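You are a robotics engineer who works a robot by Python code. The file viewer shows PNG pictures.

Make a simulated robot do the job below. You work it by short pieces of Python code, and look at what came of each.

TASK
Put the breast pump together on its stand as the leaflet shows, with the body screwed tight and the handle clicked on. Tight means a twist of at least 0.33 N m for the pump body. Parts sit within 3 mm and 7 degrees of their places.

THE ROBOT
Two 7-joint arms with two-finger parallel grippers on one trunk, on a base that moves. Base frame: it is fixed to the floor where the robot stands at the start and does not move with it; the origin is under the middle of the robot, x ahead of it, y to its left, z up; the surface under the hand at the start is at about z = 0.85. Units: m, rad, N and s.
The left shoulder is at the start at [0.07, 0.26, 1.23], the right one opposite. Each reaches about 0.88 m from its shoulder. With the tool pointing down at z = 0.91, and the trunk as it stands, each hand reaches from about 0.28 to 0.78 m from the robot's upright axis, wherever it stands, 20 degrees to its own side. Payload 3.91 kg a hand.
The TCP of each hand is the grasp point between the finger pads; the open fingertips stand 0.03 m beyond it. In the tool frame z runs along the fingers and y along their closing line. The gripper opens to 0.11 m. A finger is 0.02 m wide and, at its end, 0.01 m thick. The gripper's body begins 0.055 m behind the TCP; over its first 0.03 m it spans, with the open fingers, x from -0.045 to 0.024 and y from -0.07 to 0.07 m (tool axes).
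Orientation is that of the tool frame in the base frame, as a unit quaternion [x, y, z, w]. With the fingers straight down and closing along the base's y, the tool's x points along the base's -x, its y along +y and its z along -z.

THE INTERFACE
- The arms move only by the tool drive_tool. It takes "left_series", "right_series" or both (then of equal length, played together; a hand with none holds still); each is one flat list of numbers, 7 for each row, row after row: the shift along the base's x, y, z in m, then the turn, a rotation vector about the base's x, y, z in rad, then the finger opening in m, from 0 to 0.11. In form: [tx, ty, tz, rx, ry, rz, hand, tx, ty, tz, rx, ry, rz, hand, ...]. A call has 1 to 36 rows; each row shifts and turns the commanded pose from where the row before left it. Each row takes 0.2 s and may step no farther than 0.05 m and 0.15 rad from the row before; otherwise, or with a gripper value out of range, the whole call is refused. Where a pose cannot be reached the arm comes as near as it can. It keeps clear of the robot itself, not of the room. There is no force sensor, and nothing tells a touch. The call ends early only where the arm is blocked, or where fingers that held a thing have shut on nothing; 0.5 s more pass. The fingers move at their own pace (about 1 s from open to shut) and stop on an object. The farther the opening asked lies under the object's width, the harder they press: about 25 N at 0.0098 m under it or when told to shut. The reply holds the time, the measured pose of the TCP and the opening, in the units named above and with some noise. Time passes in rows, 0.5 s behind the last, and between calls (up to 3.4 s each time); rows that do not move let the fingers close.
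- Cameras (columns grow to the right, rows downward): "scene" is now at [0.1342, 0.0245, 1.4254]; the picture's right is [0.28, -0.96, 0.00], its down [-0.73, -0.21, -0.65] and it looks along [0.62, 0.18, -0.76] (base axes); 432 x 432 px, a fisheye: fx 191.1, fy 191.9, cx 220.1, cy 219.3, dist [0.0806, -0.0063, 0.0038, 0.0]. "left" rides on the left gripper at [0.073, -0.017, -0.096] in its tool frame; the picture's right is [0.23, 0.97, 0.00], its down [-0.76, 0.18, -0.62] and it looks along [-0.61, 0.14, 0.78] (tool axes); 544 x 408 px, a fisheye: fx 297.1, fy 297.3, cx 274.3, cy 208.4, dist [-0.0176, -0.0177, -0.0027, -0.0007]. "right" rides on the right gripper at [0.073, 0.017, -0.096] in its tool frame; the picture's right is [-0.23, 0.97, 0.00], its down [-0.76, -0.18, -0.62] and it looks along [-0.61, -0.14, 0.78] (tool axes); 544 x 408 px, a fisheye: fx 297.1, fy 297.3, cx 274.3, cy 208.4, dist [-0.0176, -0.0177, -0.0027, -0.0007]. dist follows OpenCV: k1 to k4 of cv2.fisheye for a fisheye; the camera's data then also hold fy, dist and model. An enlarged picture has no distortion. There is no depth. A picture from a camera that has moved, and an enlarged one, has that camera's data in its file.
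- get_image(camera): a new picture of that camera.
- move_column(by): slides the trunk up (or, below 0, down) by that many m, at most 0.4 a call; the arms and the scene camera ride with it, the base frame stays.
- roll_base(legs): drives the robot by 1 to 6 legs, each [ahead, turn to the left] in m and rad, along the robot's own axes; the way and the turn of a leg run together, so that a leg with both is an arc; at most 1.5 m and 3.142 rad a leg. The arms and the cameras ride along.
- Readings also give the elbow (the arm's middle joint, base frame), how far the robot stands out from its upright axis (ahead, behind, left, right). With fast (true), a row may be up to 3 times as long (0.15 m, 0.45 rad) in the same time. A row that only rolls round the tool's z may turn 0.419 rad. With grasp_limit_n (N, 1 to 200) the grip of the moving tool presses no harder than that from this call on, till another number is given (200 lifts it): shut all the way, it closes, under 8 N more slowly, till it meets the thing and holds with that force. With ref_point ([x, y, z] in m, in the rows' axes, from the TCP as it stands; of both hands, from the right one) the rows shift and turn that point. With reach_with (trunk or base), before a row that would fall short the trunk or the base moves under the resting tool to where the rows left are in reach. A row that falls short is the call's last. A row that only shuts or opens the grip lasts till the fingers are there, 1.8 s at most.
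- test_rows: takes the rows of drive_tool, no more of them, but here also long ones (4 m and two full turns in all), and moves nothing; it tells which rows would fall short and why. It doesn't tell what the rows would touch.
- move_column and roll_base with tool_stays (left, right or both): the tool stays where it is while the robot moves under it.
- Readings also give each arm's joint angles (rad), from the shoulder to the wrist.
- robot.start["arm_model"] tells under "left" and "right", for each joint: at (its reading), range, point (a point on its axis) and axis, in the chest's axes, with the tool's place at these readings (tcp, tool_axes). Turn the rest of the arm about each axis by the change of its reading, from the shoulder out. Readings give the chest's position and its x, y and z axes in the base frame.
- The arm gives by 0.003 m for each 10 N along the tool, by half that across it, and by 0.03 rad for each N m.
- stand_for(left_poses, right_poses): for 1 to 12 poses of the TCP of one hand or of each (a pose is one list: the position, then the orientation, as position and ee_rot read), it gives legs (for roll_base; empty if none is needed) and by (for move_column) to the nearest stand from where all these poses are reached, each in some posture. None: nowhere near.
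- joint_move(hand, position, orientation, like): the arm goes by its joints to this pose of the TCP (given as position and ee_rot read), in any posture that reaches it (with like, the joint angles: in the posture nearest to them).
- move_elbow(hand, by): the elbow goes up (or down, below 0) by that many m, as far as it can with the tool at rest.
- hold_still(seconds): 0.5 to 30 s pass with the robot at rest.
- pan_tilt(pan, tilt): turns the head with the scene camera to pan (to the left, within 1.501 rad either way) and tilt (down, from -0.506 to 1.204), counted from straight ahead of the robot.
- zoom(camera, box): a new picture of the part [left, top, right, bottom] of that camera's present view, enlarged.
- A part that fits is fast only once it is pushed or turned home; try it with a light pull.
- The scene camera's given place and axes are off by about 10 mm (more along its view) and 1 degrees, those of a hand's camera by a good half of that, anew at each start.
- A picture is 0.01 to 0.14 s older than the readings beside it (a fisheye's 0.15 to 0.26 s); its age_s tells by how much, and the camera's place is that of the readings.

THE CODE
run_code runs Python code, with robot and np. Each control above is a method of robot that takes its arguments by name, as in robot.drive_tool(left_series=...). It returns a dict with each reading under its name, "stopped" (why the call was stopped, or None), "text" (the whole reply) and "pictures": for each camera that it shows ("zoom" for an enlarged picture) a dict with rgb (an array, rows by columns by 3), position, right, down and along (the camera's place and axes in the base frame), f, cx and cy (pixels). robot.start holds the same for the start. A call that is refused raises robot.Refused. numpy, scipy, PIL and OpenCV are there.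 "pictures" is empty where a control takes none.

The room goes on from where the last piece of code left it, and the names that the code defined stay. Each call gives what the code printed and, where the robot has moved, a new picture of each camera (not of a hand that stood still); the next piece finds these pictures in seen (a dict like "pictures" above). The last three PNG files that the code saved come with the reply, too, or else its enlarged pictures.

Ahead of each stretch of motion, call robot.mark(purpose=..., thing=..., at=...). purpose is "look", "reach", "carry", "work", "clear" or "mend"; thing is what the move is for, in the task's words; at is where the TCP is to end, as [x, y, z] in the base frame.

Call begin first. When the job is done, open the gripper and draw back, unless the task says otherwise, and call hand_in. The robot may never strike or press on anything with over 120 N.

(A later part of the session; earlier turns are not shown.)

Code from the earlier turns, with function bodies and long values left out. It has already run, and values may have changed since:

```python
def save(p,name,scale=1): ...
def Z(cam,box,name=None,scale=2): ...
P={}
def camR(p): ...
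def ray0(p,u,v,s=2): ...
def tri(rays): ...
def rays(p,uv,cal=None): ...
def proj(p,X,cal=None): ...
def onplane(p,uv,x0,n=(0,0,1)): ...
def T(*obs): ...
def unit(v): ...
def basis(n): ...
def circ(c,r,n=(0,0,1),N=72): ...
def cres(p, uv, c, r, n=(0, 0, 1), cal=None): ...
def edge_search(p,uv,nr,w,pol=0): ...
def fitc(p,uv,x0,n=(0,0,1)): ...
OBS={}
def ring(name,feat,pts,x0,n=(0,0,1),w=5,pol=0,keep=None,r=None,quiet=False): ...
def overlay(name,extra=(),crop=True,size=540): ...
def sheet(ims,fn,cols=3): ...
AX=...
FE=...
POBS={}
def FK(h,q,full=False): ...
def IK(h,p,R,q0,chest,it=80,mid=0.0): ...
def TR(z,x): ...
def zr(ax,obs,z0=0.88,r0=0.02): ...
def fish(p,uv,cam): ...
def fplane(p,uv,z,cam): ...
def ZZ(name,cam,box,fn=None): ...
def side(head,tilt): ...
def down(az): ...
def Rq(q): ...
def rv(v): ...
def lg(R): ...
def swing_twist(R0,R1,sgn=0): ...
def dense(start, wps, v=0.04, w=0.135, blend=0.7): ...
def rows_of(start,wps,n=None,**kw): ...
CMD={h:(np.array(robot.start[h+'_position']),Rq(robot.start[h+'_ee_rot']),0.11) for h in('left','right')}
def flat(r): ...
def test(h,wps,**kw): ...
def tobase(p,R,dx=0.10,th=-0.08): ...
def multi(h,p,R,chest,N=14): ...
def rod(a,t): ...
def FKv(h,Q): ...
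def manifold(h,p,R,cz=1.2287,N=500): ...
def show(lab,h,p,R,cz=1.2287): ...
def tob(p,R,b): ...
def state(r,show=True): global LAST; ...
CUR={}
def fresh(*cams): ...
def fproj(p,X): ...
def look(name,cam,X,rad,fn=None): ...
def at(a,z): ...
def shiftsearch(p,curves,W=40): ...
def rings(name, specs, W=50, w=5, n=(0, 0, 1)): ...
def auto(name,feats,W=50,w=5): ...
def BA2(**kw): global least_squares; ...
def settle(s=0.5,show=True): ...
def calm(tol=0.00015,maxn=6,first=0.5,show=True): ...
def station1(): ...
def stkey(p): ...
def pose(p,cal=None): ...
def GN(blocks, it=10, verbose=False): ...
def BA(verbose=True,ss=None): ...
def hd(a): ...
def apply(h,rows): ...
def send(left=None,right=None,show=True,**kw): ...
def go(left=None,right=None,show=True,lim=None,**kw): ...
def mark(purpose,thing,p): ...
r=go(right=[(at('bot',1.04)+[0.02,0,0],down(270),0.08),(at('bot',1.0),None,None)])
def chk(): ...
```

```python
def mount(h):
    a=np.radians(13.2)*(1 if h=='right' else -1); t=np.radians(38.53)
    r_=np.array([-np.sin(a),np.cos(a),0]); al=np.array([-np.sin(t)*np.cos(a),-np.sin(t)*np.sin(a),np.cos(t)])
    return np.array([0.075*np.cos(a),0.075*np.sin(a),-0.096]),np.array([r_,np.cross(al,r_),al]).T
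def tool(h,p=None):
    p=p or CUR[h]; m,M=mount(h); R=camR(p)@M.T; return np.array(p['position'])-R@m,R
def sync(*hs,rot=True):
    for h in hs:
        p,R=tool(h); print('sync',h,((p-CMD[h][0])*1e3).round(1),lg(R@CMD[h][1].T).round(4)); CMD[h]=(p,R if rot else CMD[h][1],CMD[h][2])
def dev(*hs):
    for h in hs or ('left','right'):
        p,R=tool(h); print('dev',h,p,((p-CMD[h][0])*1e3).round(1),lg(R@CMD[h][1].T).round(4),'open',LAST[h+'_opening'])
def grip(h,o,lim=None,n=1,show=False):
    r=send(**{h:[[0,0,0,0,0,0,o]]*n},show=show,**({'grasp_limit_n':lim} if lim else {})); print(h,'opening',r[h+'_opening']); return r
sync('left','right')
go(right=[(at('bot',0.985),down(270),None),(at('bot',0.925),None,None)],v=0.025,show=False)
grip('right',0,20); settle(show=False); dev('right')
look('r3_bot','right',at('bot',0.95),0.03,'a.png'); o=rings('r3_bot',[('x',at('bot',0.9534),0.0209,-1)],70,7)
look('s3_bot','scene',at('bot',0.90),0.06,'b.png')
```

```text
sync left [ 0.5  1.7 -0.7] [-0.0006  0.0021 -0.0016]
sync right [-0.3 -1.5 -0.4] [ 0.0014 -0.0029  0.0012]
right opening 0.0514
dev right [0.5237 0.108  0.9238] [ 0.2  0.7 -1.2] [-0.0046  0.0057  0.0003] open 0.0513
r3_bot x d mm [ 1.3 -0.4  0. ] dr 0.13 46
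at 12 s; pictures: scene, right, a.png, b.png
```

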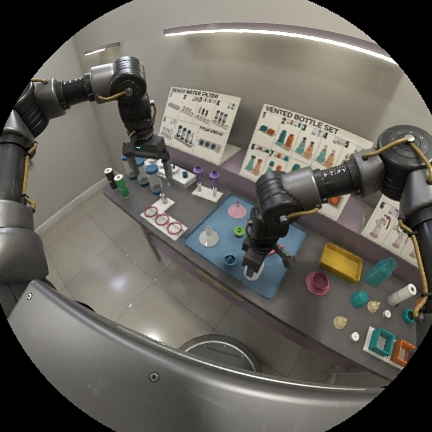

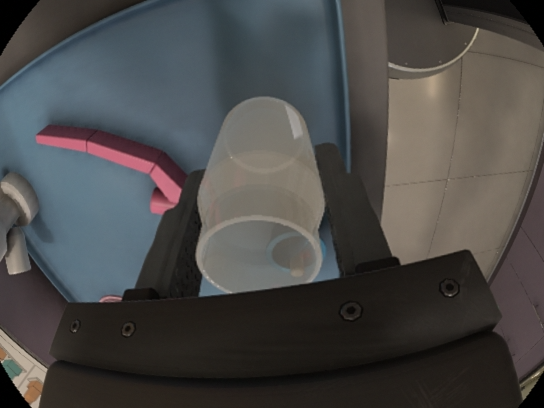

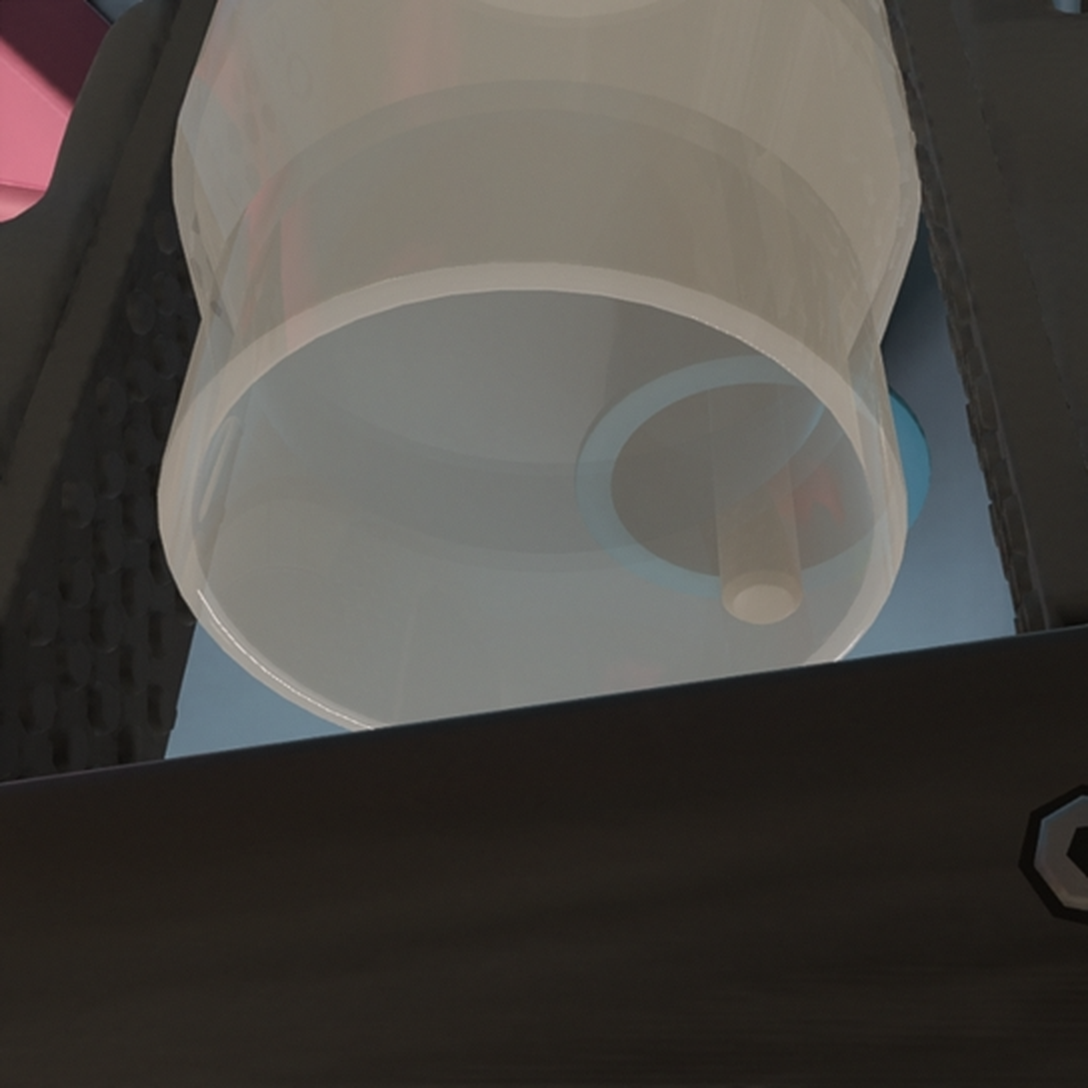

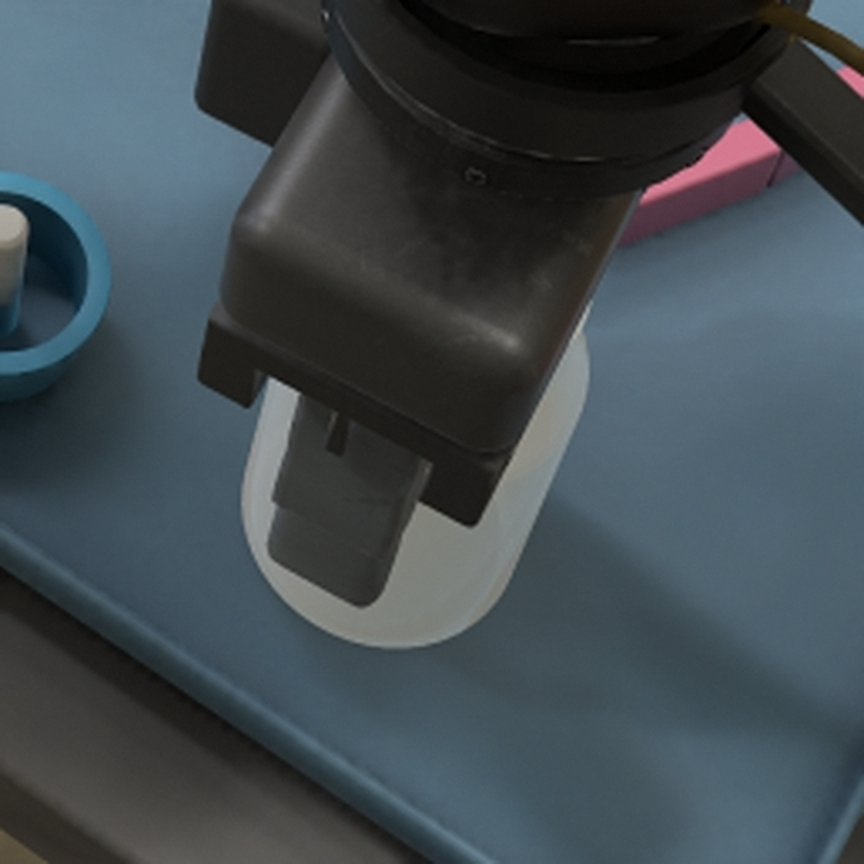

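```python
def test2(*phases,v=0.14,w=0.44):
    C=dict(CMD); out={'left':[],'right':[]}; ends=[]
    for ph in phases:
        n=max(len(rows_of(C[h],wp,v=v,w=w,blend=0)) for h,wp in ph.items())
        for h in out:
            r=rows_of(C[h],ph[h],n=n,v=v,w=w,blend=0) if h in ph else np.array([[0]*6+[C[h][2]]]*n)
            p,R,o=C[h]
            for x in r: p=p+x[:3];R=rv(x[3:6])@R;o=x[6]
            C[h]=(p,R,o); out[h]+=list(r)
        ends.append(len(out['left']))
    try: print(ends,robot.test_rows(left_series=flat(out['left']),right_series=flat(out['right']))['text'])
    except robot.Refused as e: print(ends,e)
for H in(-30,-40,-50):
    L=[([0.55,0.2,1.06],side(-60,45),0.085,1),(at('st',0.915)-0.09*hd(H),side(H,12),None)]
    test2({'left':L,'right':[(at('bot',0.975),None,None),(at('st',0.975),None,None),(at('st',0.956),None,None)]},
      {'left':[(at('st',0.905),None,None)],'right':[(at('st',1.08),None,None)]},
      {'right':[(at('val',1.06),down(290),None),(at('val',0.908),None,None)]},
      {'right':[(at('val',1.08),None,None),(at('st',1.06),None,None),(at('st',0.99),None,None)]},
      {'right':[(at('st',1.1),None,None),(at('dia',1.1),down(340),None),(at('dia',0.91),None,None)]})
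```

```text
[13, 14, 18, 23, 28] every row is in reach
[13, 14, 18, 23, 28] every row is in reach
[13, 14, 18, 23, 28] right hand would fall short: row 28 (row 28: the arm would meet the other arm; short by 0.023 m and 0.0 rad; another posture of the arm reaches the last pose; with reach_with the robot looks for a place from which the rows are in reach)
at 12 s; pictures: scene
```

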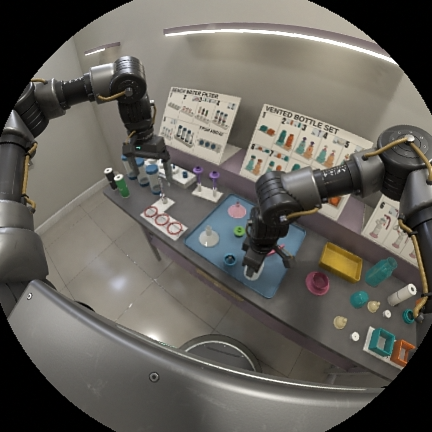

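```python
H=-38
def padrows(r,n,o,front=False):
    z=np.array([[0]*6+[o]]*(n-len(r))).reshape(-1,7); return np.vstack([z,r] if front else [r,z])
mark('carry','bottle',at('st',0.925))
rl=rows_of(CMD['left'],[([0.55,0.2,1.06],side(-60,45),0.085,1),(at('st',0.918)-0.09*hd(H),side(H,12),None)],w=0.145)
rr=rows_of(CMD['right'],[(at('bot',0.98),None,None),(at('st',0.98),None,None),(at('st',0.957),None,None)],v=0.022)
print(len(rl),len(rr))
send(left=rl,right=padrows(rr,len(rl),0))
calm(show=False); dev()
look('r4','right',at('st',0.885),0.05,'a.png'); look('l4','left',at('st',0.885),0.055,'b.png'); look('s4','scene',at('st',0.885),0.055,'c.png')
```

```text
41 17
stopped: None t 21.2 chest [0.1174, 0.0159, 1.2283]
left [ 0.5284 -0.0534  0.9185] err mm [-0.6 -0.3  0.5] rot err [-0.0013  0.0054 -0.0001] open 0.085 q [ 0.76  0.09 -1.89  1.93  0.83 -0.78 -2.68] el [0.36 0.35 0.94]
right [ 0.6    -0.1066  0.9554] err mm [ 0.   1.9 -1.6] rot err [-0.0042  0.0071 -0.    ] open 0.0513 q [ 1.94  0.56 -2.18  2.17 -1.06  0.05  1.78] el [ 0.6  -0.31  1.33]
dev left [ 0.5295 -0.0541  0.9184] [ 0.5 -1.   0.4] [-0.001   0.0042 -0.0051] open 0.085
dev right [ 0.5998 -0.1078  0.9541] [-0.1  0.7 -2.9] [-0.004   0.0066  0.0008] open 0.0513
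at 22 s; pictures: scene, right, left, a.png, b.png, c.png
```

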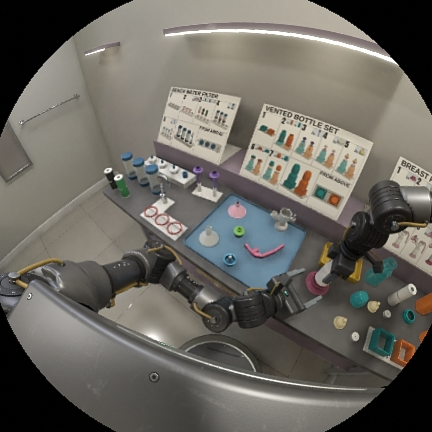

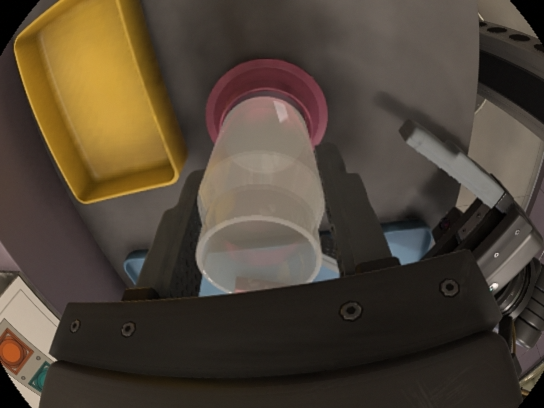

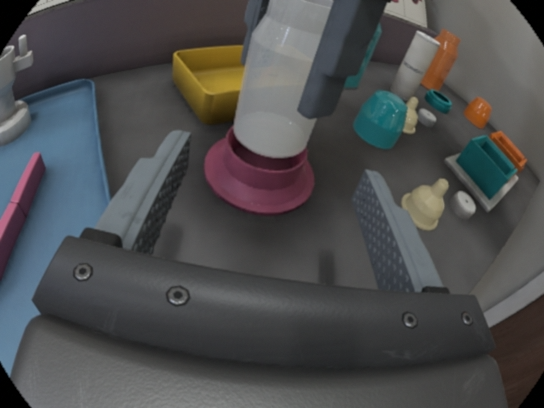

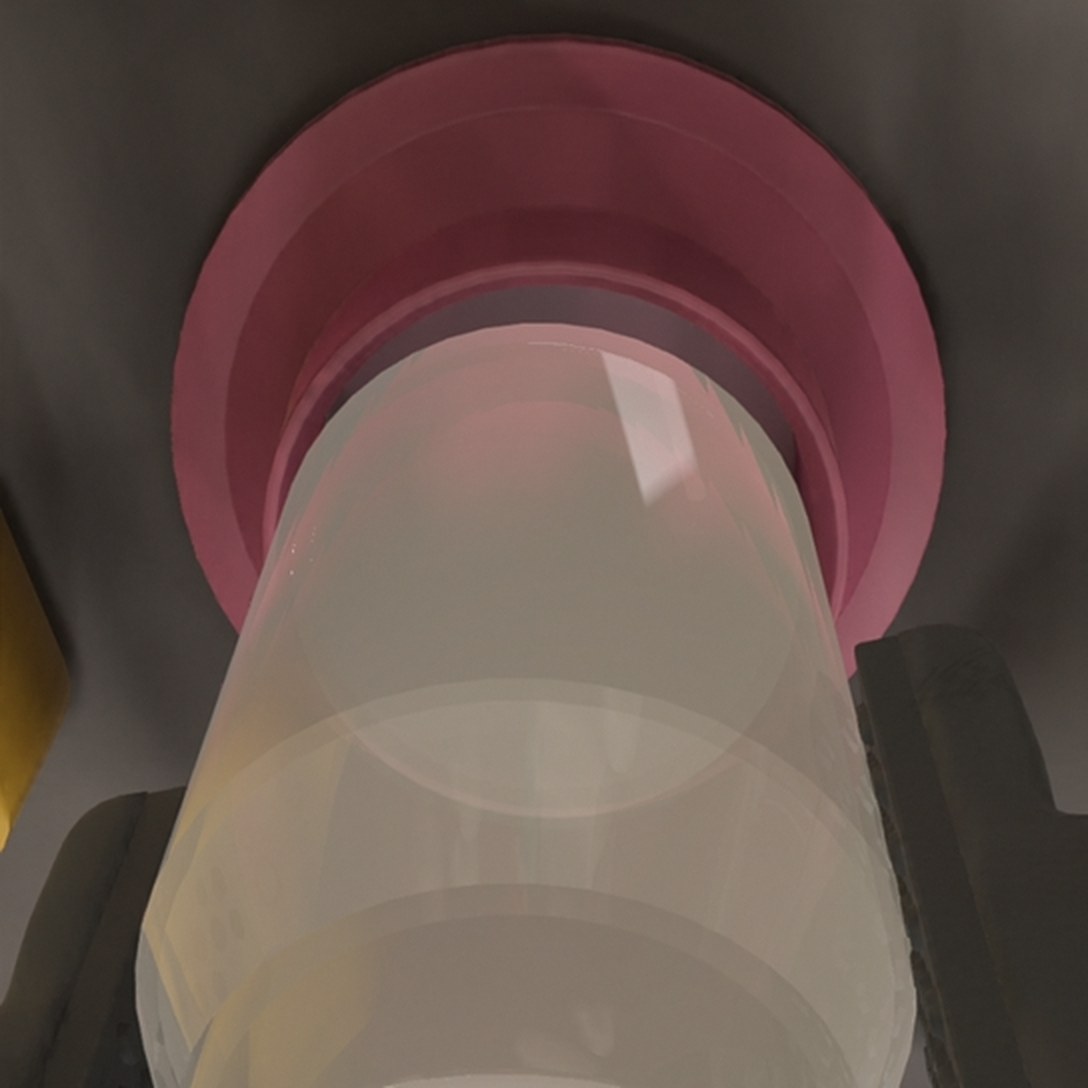

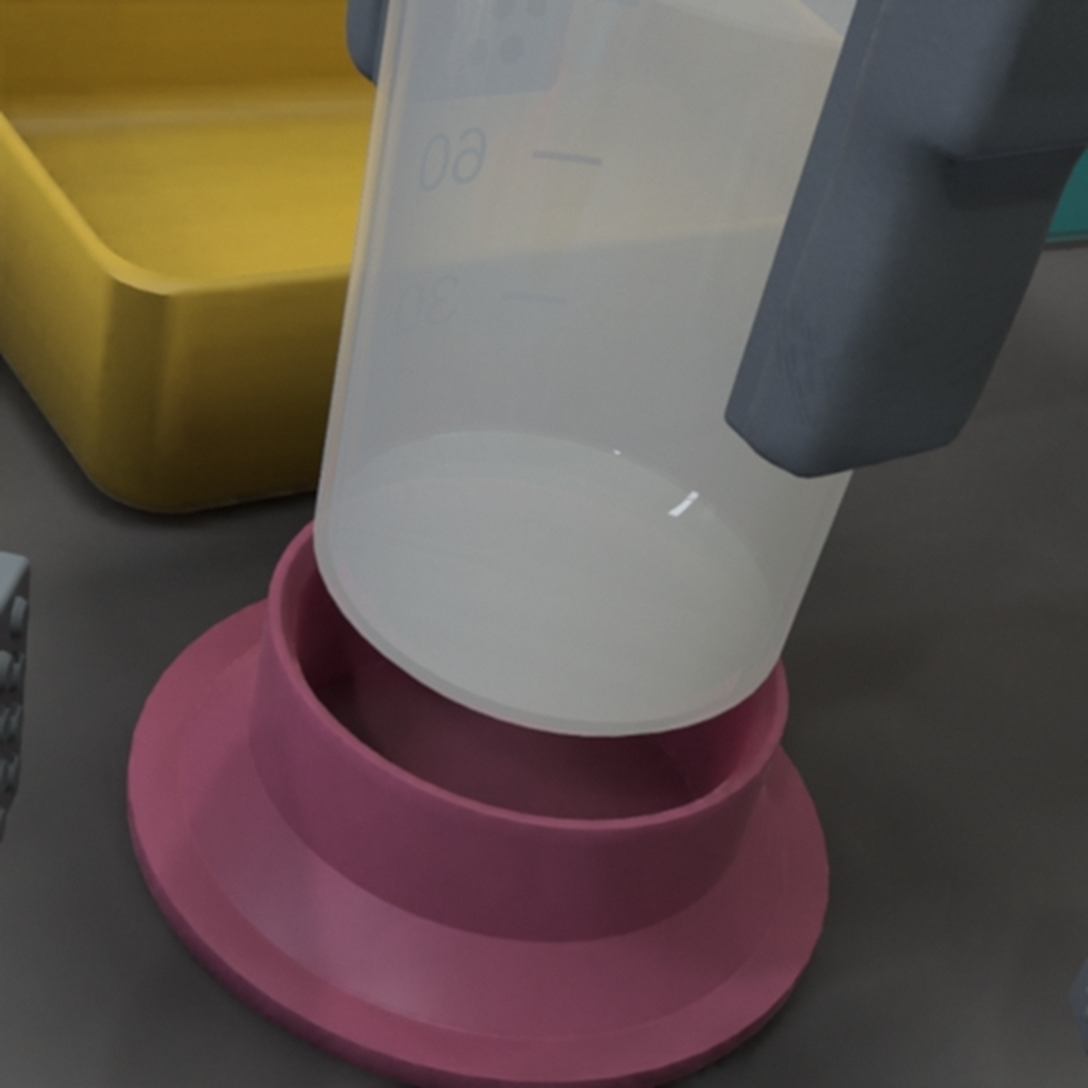

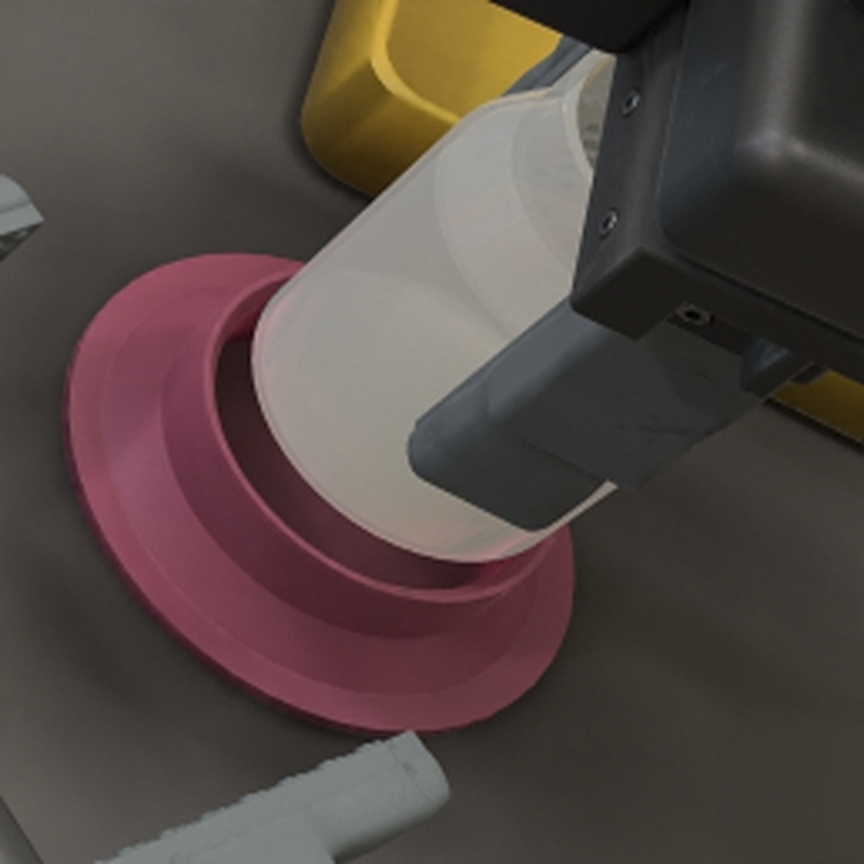

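```python
ring('r4','st_top',[(263,530),(330,360),(550,261),(780,380),(850,560)],0.8781,keep=lambda u,v:v<540,pol=-1,w=6)
ring('l4','st_top',[(290,545),(268,610),(350,747),(570,829),(740,790),(789,700)],0.8781,keep=lambda u,v:v>550+(u-290)*0.27,pol=-1,w=6)
ring('s4','st_top',[(260,278),(204,380),(290,540),(440,603),(530,565)],0.8781,keep=lambda u,v:v>280+(u-270)*1.1,pol=-1,w=4)
ring('r4','b4',[(300,460),(400,363),(550,323),(700,365),(790,465)],0.8865,keep=lambda u,v:v<465,pol=-1)
ring('l4','b4',[(316,560),(400,668),(600,737),(720,714),(770,672)],0.8865,keep=lambda u,v:v>560+(u-316)*0.25,pol=-1)
ring('s4','b4',[(258,325),(256,400),(330,505),(470,563),(530,553)],0.8865,keep=lambda u,v:v>325+(u-258)*0.85,pol=-1)
AX['b4']=AX['st'].copy(); FE['b4']=['b4',0.8865,0.026]
look('l4_body','left',at('body',0.93),0.045,'a.png'); auto('l4_body',['cup_out'],60)
BA()
```

```text
r4 st_top c [ 0.5998 -0.1087  0.8781] r 0.0293 n 34 rms 0.39
l4 st_top c [ 0.6007 -0.1088  0.8781] r 0.0297 n 40 rms 0.37
s4 st_top c [ 0.5997 -0.1085  0.8781] r 0.0294 n 39 rms 0.35
r4 b4 c [ 0.6007 -0.1091  0.8865] r 0.0261 n 24 rms 0.26
l4 b4 c [ 0.6017 -0.1099  0.8865] r 0.0261 n 25 rms 0.74
s4 b4 c [ 0.6009 -0.1096  0.8865] r 0.0261 n 29 rms 0.23
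l4_body cup_out d mm [4.  1.9 0. ] dr 0.89 53
cost 93.50776144604023 [(('l_shield', 'sh_rim'), 0.7), (('r_body', 'pin'), 1.5), (('r1_body', 'pin'), 0.9), (('s_dia', 'diapin'), 1.0)]
scene [  5.1  -7.1  -2.9  -9.1   7.  -10.7] [0.9 0.8 1.3 1.2 1.6 1.7]
left [-0.8  0.8  1.4 -1.4 -1.5 -1.5] [0.6 0.6 1.2 1.2 1.4 1.6]
right [ 3.7 -1.8  0.5 -0.5  4.1  4.4] [0.5 0.7 1.  1.1 1.4 1.6]
body [0.7573 0.0912] [0.0006 0.0005] cup_out z0.9377 r0.0215
bot [0.5235 0.1074] [0.0006 0.0004] bot_top z0.9536 r0.0209 bot_bot z0.8564 r0.0260
st [ 0.6    -0.1084] [0.0005 0.0004] st_base z0.8532 r0.0430 st_top z0.8783 r0.0295
dia [0.5217 0.1895] [0.0006 0.0004] dia_out z0.8754 r0.0214 dia_in z0.8755 r0.0171
val [0.6392 0.2173] [0.0007 0.0004] valve z0.8776 r0.0205 valve_hole z0.8876 r0.0056
cu [0.738  0.2766] [0.0008 0.0005] cu_rim z0.8563 r0.0369 cu_hole z0.9037 r0.0064
sh [0.5672 0.3023] [0.0008 0.0005] sh_rim z0.8560 r0.0365 sh_hole z0.9168 r0.0086
b4 [ 0.6007 -0.1093] [0.0005 0.0004] b4 z0.8872 r0.0260
pin [0.7563 0.0592 0.9454]
diapin [0.5217 0.1895 0.8933]
at 22 s; pictures: a.png
```

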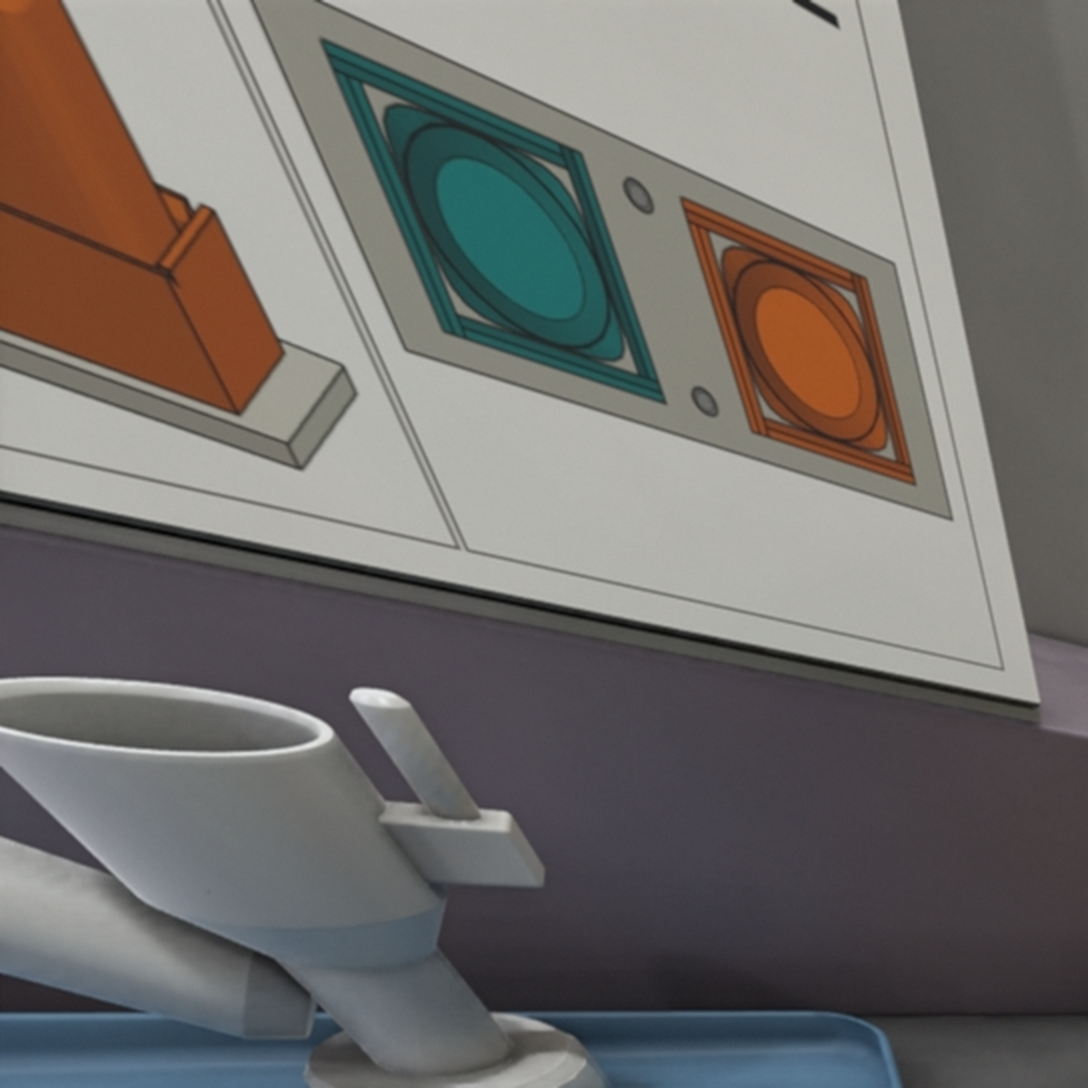

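```python
POBS['lf1'].append(('l4_body',1003,669)); POBS['lf4'].append(('l4_body',705,402))
def rel(h,*ds):
    p=CMD[h][0].copy(); out=[]
    for d in ds: p=p+d; out.append((p,None,None))
    return out
z_hover=tool('right')[0][2]
go(right=rel('right',[-0.0007,0.0009,-0.005],[0,0,-0.028]),v=0.007,show=False); settle(show=False); dev(); print(LAST['stopped'],tool('right')[0][2]-z_hover)
look('l5','left',at('st',0.885),0.055,'b.png')
```

```text
dev left [ 0.5293 -0.0541  0.9184] [ 0.3 -1.   0.4] [-0.0008  0.004  -0.0051] open 0.085
dev right [ 0.6002 -0.1076  0.9232] [ 1.   0.1 -0.8] [-0.0031  0.0058  0.0004] open 0.0513
None -0.030927719689900268
at 24 s; pictures: scene, right, b.png
```

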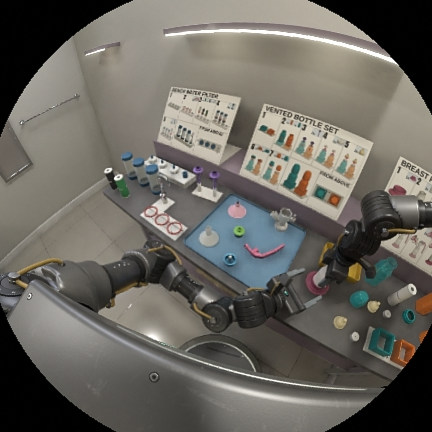

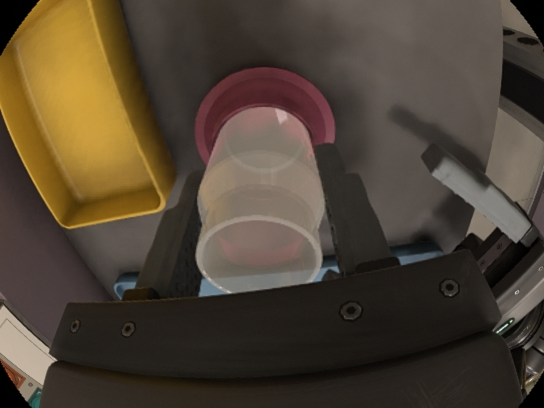

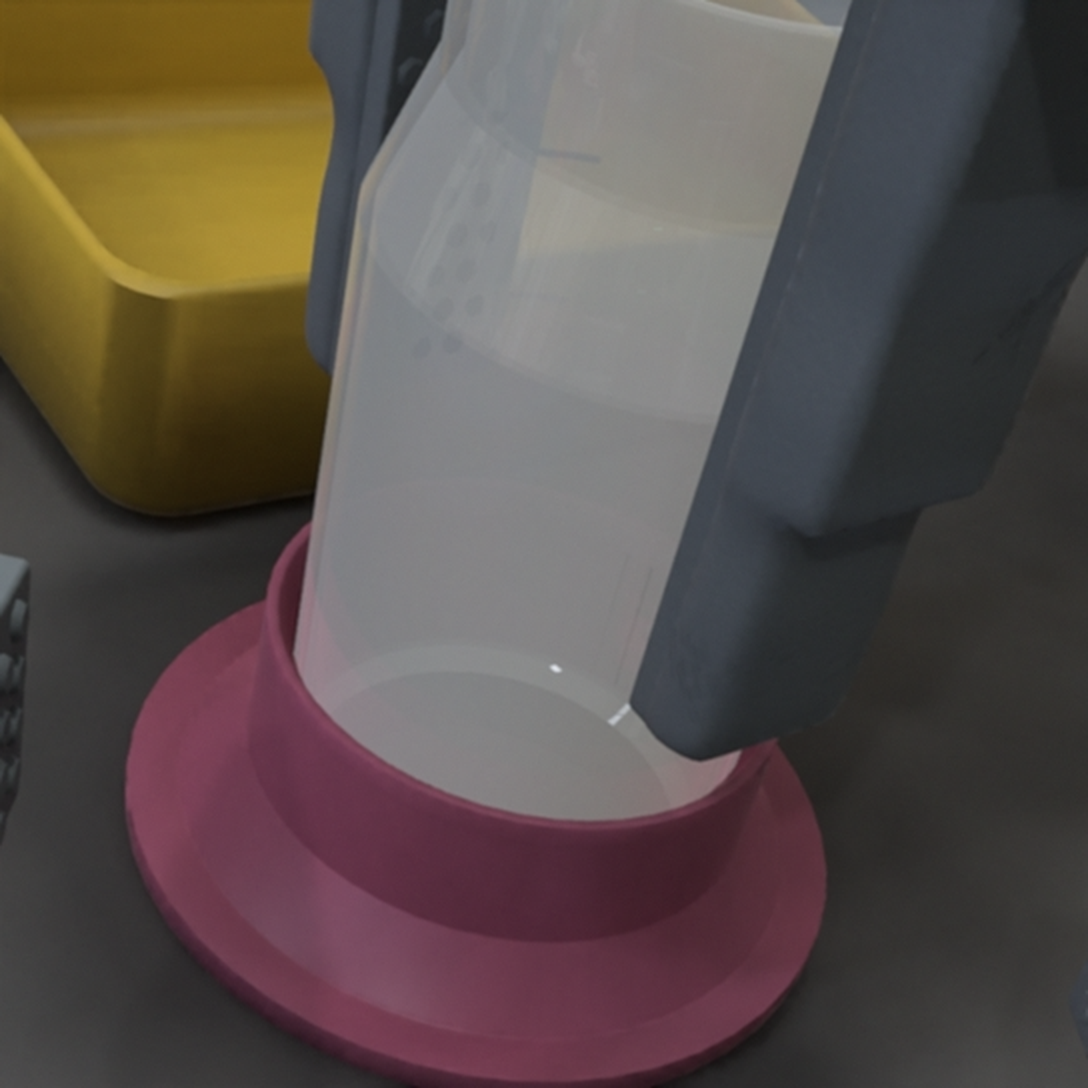

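```python
c,r_=ring('s_stand','st_floor',[(345,343),(410,325),(490,345),(553,400)],0.856,keep=lambda u,v:v<345+(u-345)*0.27,w=4)
c,r_=ring('r_stand','st_floor',[(750,620),(700,780),(540,857),(400,790)],0.856,keep=lambda u,v:v>790-(u-400)*0.6,w=6)
print(zr('st',[(n,OBS[(n,'st_floor')]) for n in('s_stand','r_stand')],0.856,0.026))
mark('work','bottle',CMD['right'][0])
send(right=[[0,0,-0.002,0,0,0,0]]*2,show=False); fresh(); dev('right')
look('l5b','left',at('st',0.885),0.055,'b.png')
```

```text
s_stand st_floor c [ 0.5982 -0.1082  0.856 ] r 0.0263 n 8 rms 0.30
r_stand st_floor c [ 0.6028 -0.107   0.856 ] r 0.0242 n 12 rms 1.15
(array([0.853 , 0.0272]), np.float64(7.6))
dev right [ 0.6001 -0.1075  0.923 ] [0.9 0.1 3. ] [-0.0034  0.0038  0.0004] open 0.0513
at 25 s; pictures: scene, b.png
```

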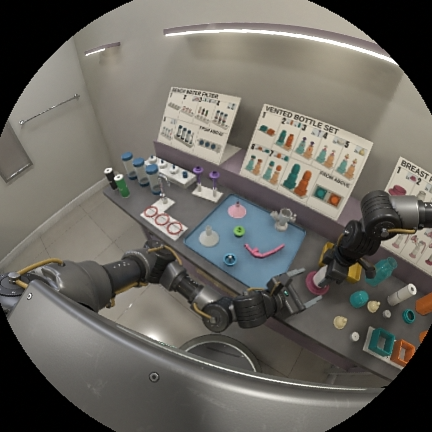

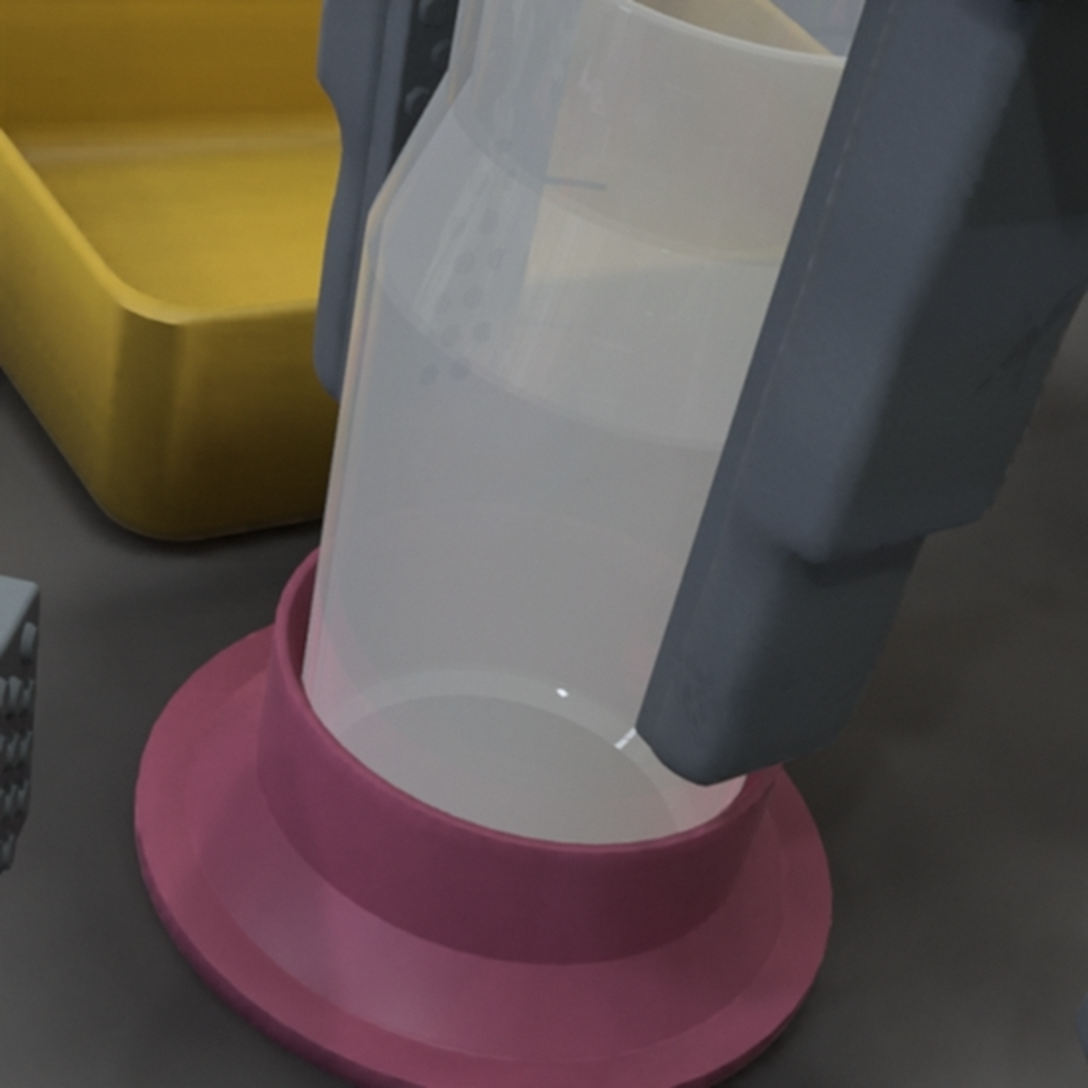

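```python
send(right=[[0,0,0.0043,0,0,0,0]]*2,show=False); settle(show=False); dev('right')
look('l5c','left',at('st',0.885),0.055,'b.png')
for n in('l5b','l5c'): ring(n,'tmp',None,at('st',0.8783),r=0.0295,keep=lambda u,v:v>590+(u-290)*0.45,pol=-1,w=12)
```

```text
dev right [ 0.6005 -0.1072  0.9288] [1.3 0.4 0.2] [-0.0012  0.0062 -0.0002] open 0.0513
l5b tmp c [ 0.5985 -0.1078  0.8783] r 0.0293 n 17 rms 0.65
l5c tmp c [ 0.5999 -0.1083  0.8783] r 0.0292 n 18 rms 0.86
at 26 s; pictures: scene, right, b.png
```

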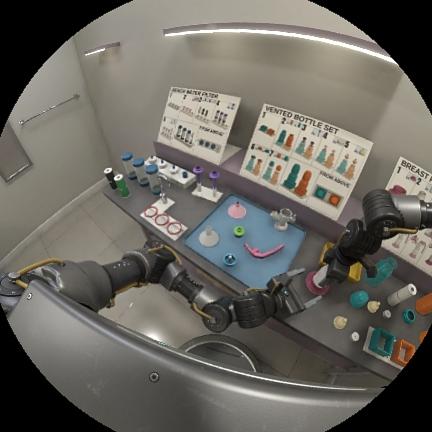

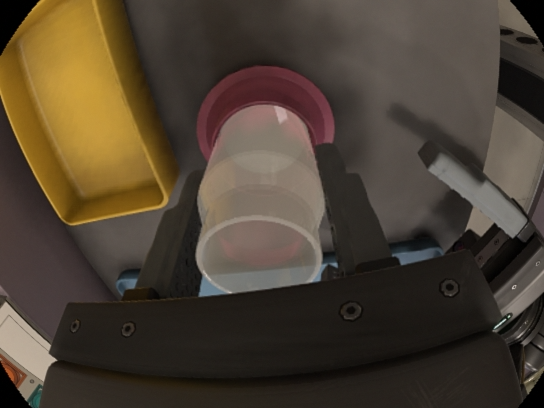

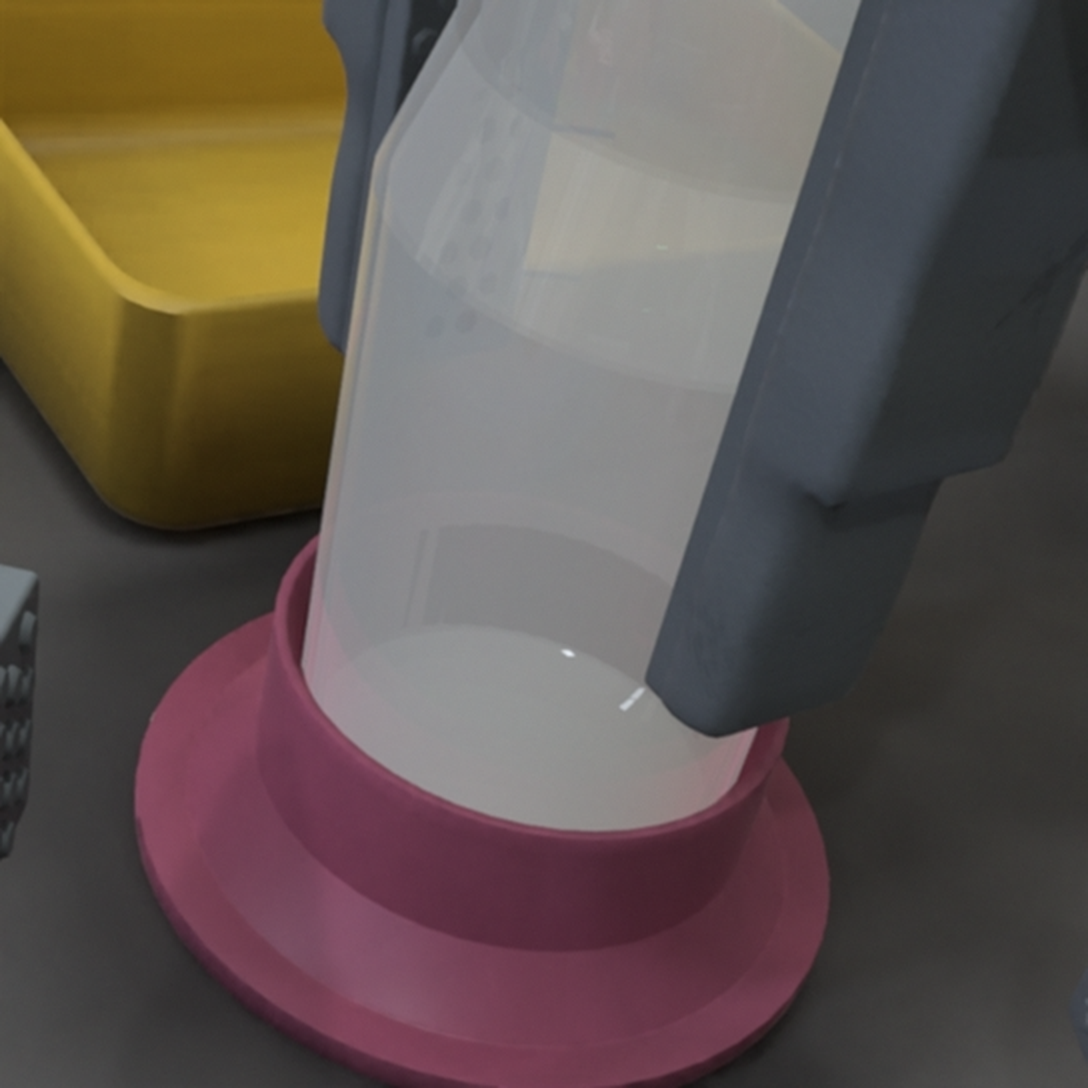

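```python
mark('carry','bottle',at('st',0.923))
send(right=[[-0.0003,0,-0.004,0,0,0,0]]*2,show=False); fresh(); dev('right')
mark('clear','bottle',at('st',1.06))
grip('right',0.075)
go(right=[(at('st',1.01),None,None)],show=False); settle(show=False); dev()
look('r6','right',at('st',0.93),0.05); look('l6','left',at('st',0.92),0.06); look('s6','scene',at('st',0.92),0.06)
for n in('r6','l6','s6'): rings(n,[('b6',at('st',0.9536),0.0209,-1)],40)
def tri_c(feat,c,r,n=(0,0,1),fixr=False,freen=False,names=None):
    ks=[k for k in OBS if k[1]==feat and (names is None or k[0] in names)]; a,b=basis(n); n=unit(n)
    x=np.r_[c,r,0,0].astype(float)
    N=lambda:unit(n+a*x[4]*20+b*x[5]*20)
    B=[(k,lambda k=k:cres(P[k[0]],OBS[k],x[:3],x[3],N())/2,[x],True) for k in ks]
    B.append(('p',lambda:np.r_[(x[3]-r)*(1e6 if fixr else 1),x[4:]*(1 if freen else 1e7)],[x],False))
    GN(B); print(feat,x[:3],'r %.4f'%x[3],N() if freen else '',[(bb[0][0],round(float(np.sqrt((bb[1]()**2).mean())*2),1)) for bb in B[:-1]])
    return x[:3].copy(),x[3],N()
b6=tri_c('b6',at('st',0.9536),0.0209)
sheet([overlay(n) for n in('r6','l6','s6')],'a.png')
```

```text
dev right [ 0.5994 -0.107   0.9247] [0.7 0.7 4.1] [-0.0032  0.0043  0.0007] open 0.0513
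right opening 0.0756
dev left [ 0.5287 -0.0533  0.9181] [-0.3 -0.2  0.1] [-0.0005  0.0056 -0.0026] open 0.085
dev right [ 0.6008 -0.1082  1.0097] [ 0.9  0.2 -0.3] [-0.0035  0.0027  0.0006] open 0.0756
r6 b6 d mm [ 0.8 -1.2  0. ] dr -0.09 71
l6 b6 d mm [-0.9  0.4  0. ] dr -0.01 67
s6 b6 d mm [ 0.1 -0.9  0. ] dr 0.02 44
b6 [ 0.6008 -0.1094  0.9529] r 0.0209  [('r6', 0.8), ('l6', 1.7), ('s6', 1.1)]
at 30 s; pictures: scene, right, a.png
```

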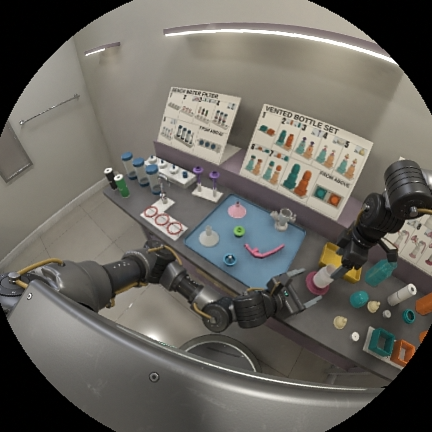

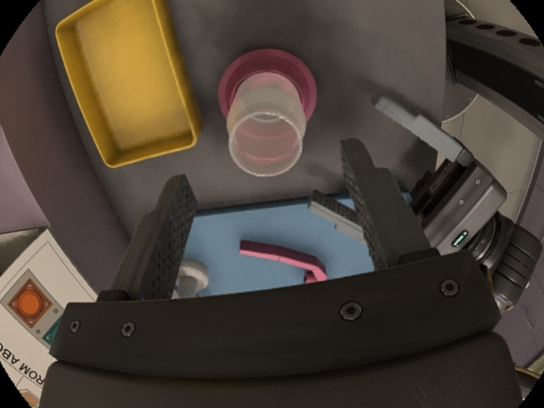

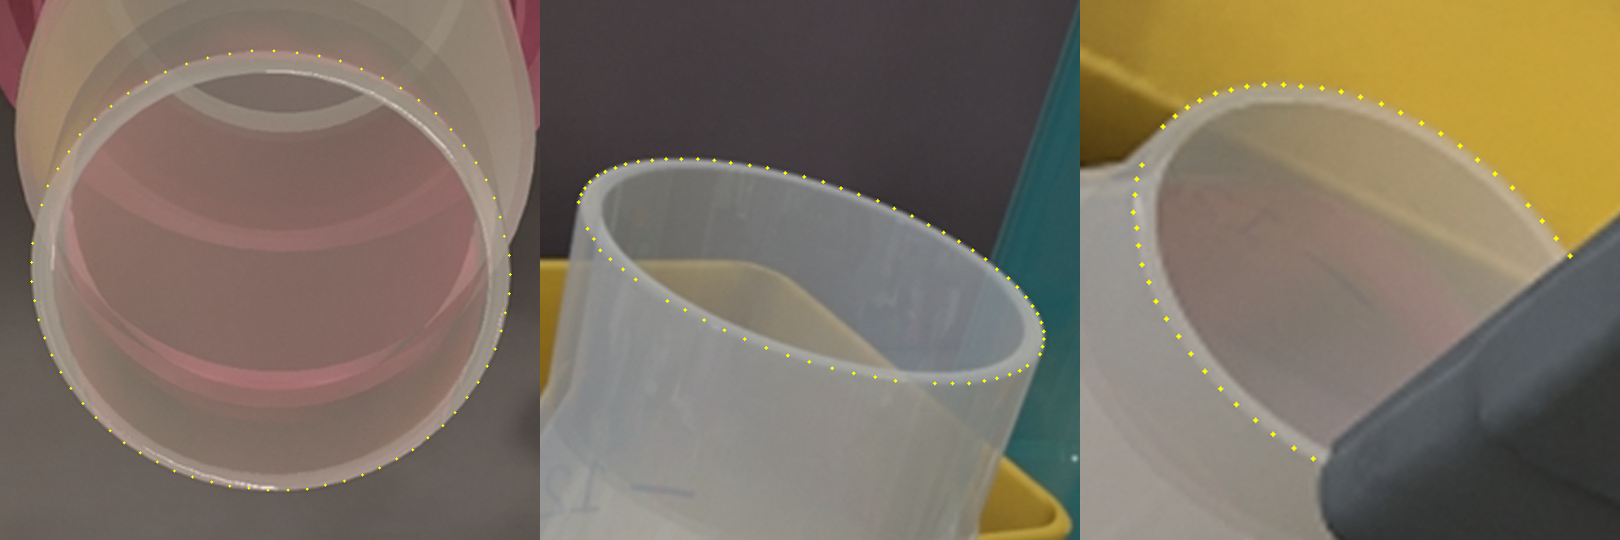

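```python
AX['b6']=b6[0][:2].copy(); FE['b6']=['b6',b6[0][2],0.0209]
tp,tR=tool('right',P['l4'])
print('fingertip in tool',(onplane(P['l4'],[(724,415)],tp+tR@[0,0.0257,0],tR[:,1])-tp)@tR,(onplane(P['l4'],[(808,477),(950,445)],tp+tR@[0,0.0257+0.009,0],tR[:,1])-tp)@tR)
mark('reach','valve (left hand steadies the bottle)',at('val',0.909))
HOLD=at('b6',0.909)-0.011*hd(H)
rr=rows_of(CMD['right'],[(at('st',1.05)+[0.02,0.02,0],None,0.04),(at('val',1.0),down(285),None),(at('val',0.94),None,None)])
rl=rows_of(CMD['left'],[(HOLD,None,0.072)],n=len(rr))
send(left=rl,right=rr); calm(show=False); dev()
look('r7','right',at('val',0.88),0.035,'a.png'); auto('r7',['valve','valve_hole'])
look('r7c','right',at('cu',0.88),0.045); auto('r7c',['cu_hole'])
look('l7','left',at('b6',0.95),0.03); rings('l7',[('b6',b6[0],0.0209,-1)],70,7)
BA()
tp,tR=tool('left'); print('bottle in left tool',(at('b6',0.907)-tp)@tR)
```

```text
fingertip in tool [[ 0.8003  0.0257 -2.0957]] [[-0.1534  0.0347  0.4552]
 [ 0.0033  0.0347  0.072 ]]
stopped: None t 32.8 chest [0.1178, 0.0154, 1.2294]
left [ 0.593  -0.1034  0.9099] err mm [ 0.8 -0.8  0.9] rot err [-0.0018  0.0039  0.0003] open 0.0722 q [ 0.83 -0.04 -1.82  1.64  0.59 -0.72 -2.41] el [0.39 0.31 0.97]
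right [0.64   0.2203 0.94  ] err mm [0.8 3.  0. ] rot err [-0.0035  0.0052  0.0004] open 0.0401 q [ 1.77 -0.3  -2.15  1.06 -1.08  0.48  1.42] el [0.56 0.   1.28]
dev left [ 0.5924 -0.1026  0.9083] [ 0.2  0.  -0.7] [-0.0003  0.0041 -0.0018] open 0.0722
dev right [0.6413 0.22   0.9384] [ 2.1  2.7 -1.6] [-0.0024  0.0032  0.0032] open 0.0401
r7 valve d mm [0.1 1.2 0. ] dr -0.02 68
r7 valve_hole d mm [ 0.1  1.2 -0. ] dr 0.01 72
r7c cu_hole d mm [0.1 1.1 0. ] dr 0.02 72
l7 b6 d mm [-1.6  0.3  0. ] dr 0.16 68
cost 107.37567416507338 [(('l_shield', 'sh_rim'), 0.7), (('r_body', 'pin'), 1.5), (('r1_body', 'pin'), 0.9), (('s_dia', 'diapin'), 1.0)]
scene [  4.8  -7.1  -3.1  -9.2   6.8 -10.9] [0.8 0.7 1.1 1.2 1.4 1.5]
left [-0.8  0.6  1.3 -1.3 -1.4 -2. ] [0.5 0.5 0.9 1.1 1.2 1.3]
right [ 4.1 -1.8  0.2 -0.4  4.4  3.9] [0.4 0.6 0.8 1.1 1.2 1.3]
body [0.757  0.0915] [0.0005 0.0004] cup_out z0.9379 r0.0215
bot [0.5232 0.1076] [0.0004 0.0003] bot_top z0.9537 r0.0209 bot_bot z0.8566 r0.0260
st [ 0.5998 -0.1082] [0.0004 0.0004] st_base z0.8534 r0.0430 st_top z0.8785 r0.0295
dia [0.5215 0.1896] [0.0005 0.0003] dia_out z0.8756 r0.0214 dia_in z0.8757 r0.0171
val [0.6389 0.2175] [0.0005 0.0004] valve z0.8777 r0.0205 valve_hole z0.8878 r0.0056
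cu [0.7376 0.2768] [0.0006 0.0004] cu_rim z0.8564 r0.0369 cu_hole z0.9038 r0.0064
sh [0.5668 0.3024] [0.0006 0.0004] sh_rim z0.8562 r0.0365 sh_hole z0.9170 r0.0086
b4 [ 0.6005 -0.109 ] [0.0004 0.0004] b4 z0.8874 r0.0260
b6 [ 0.6    -0.1091] [0.0006 0.0005] b6 z0.9531 r0.0210
pin [0.756  0.0594 0.9455]
diapin [0.5215 0.1897 0.8935]
bottle in left tool [0.0008 0.0005 0.01  ]
at 34 s; pictures: scene, right, left, a.png
```

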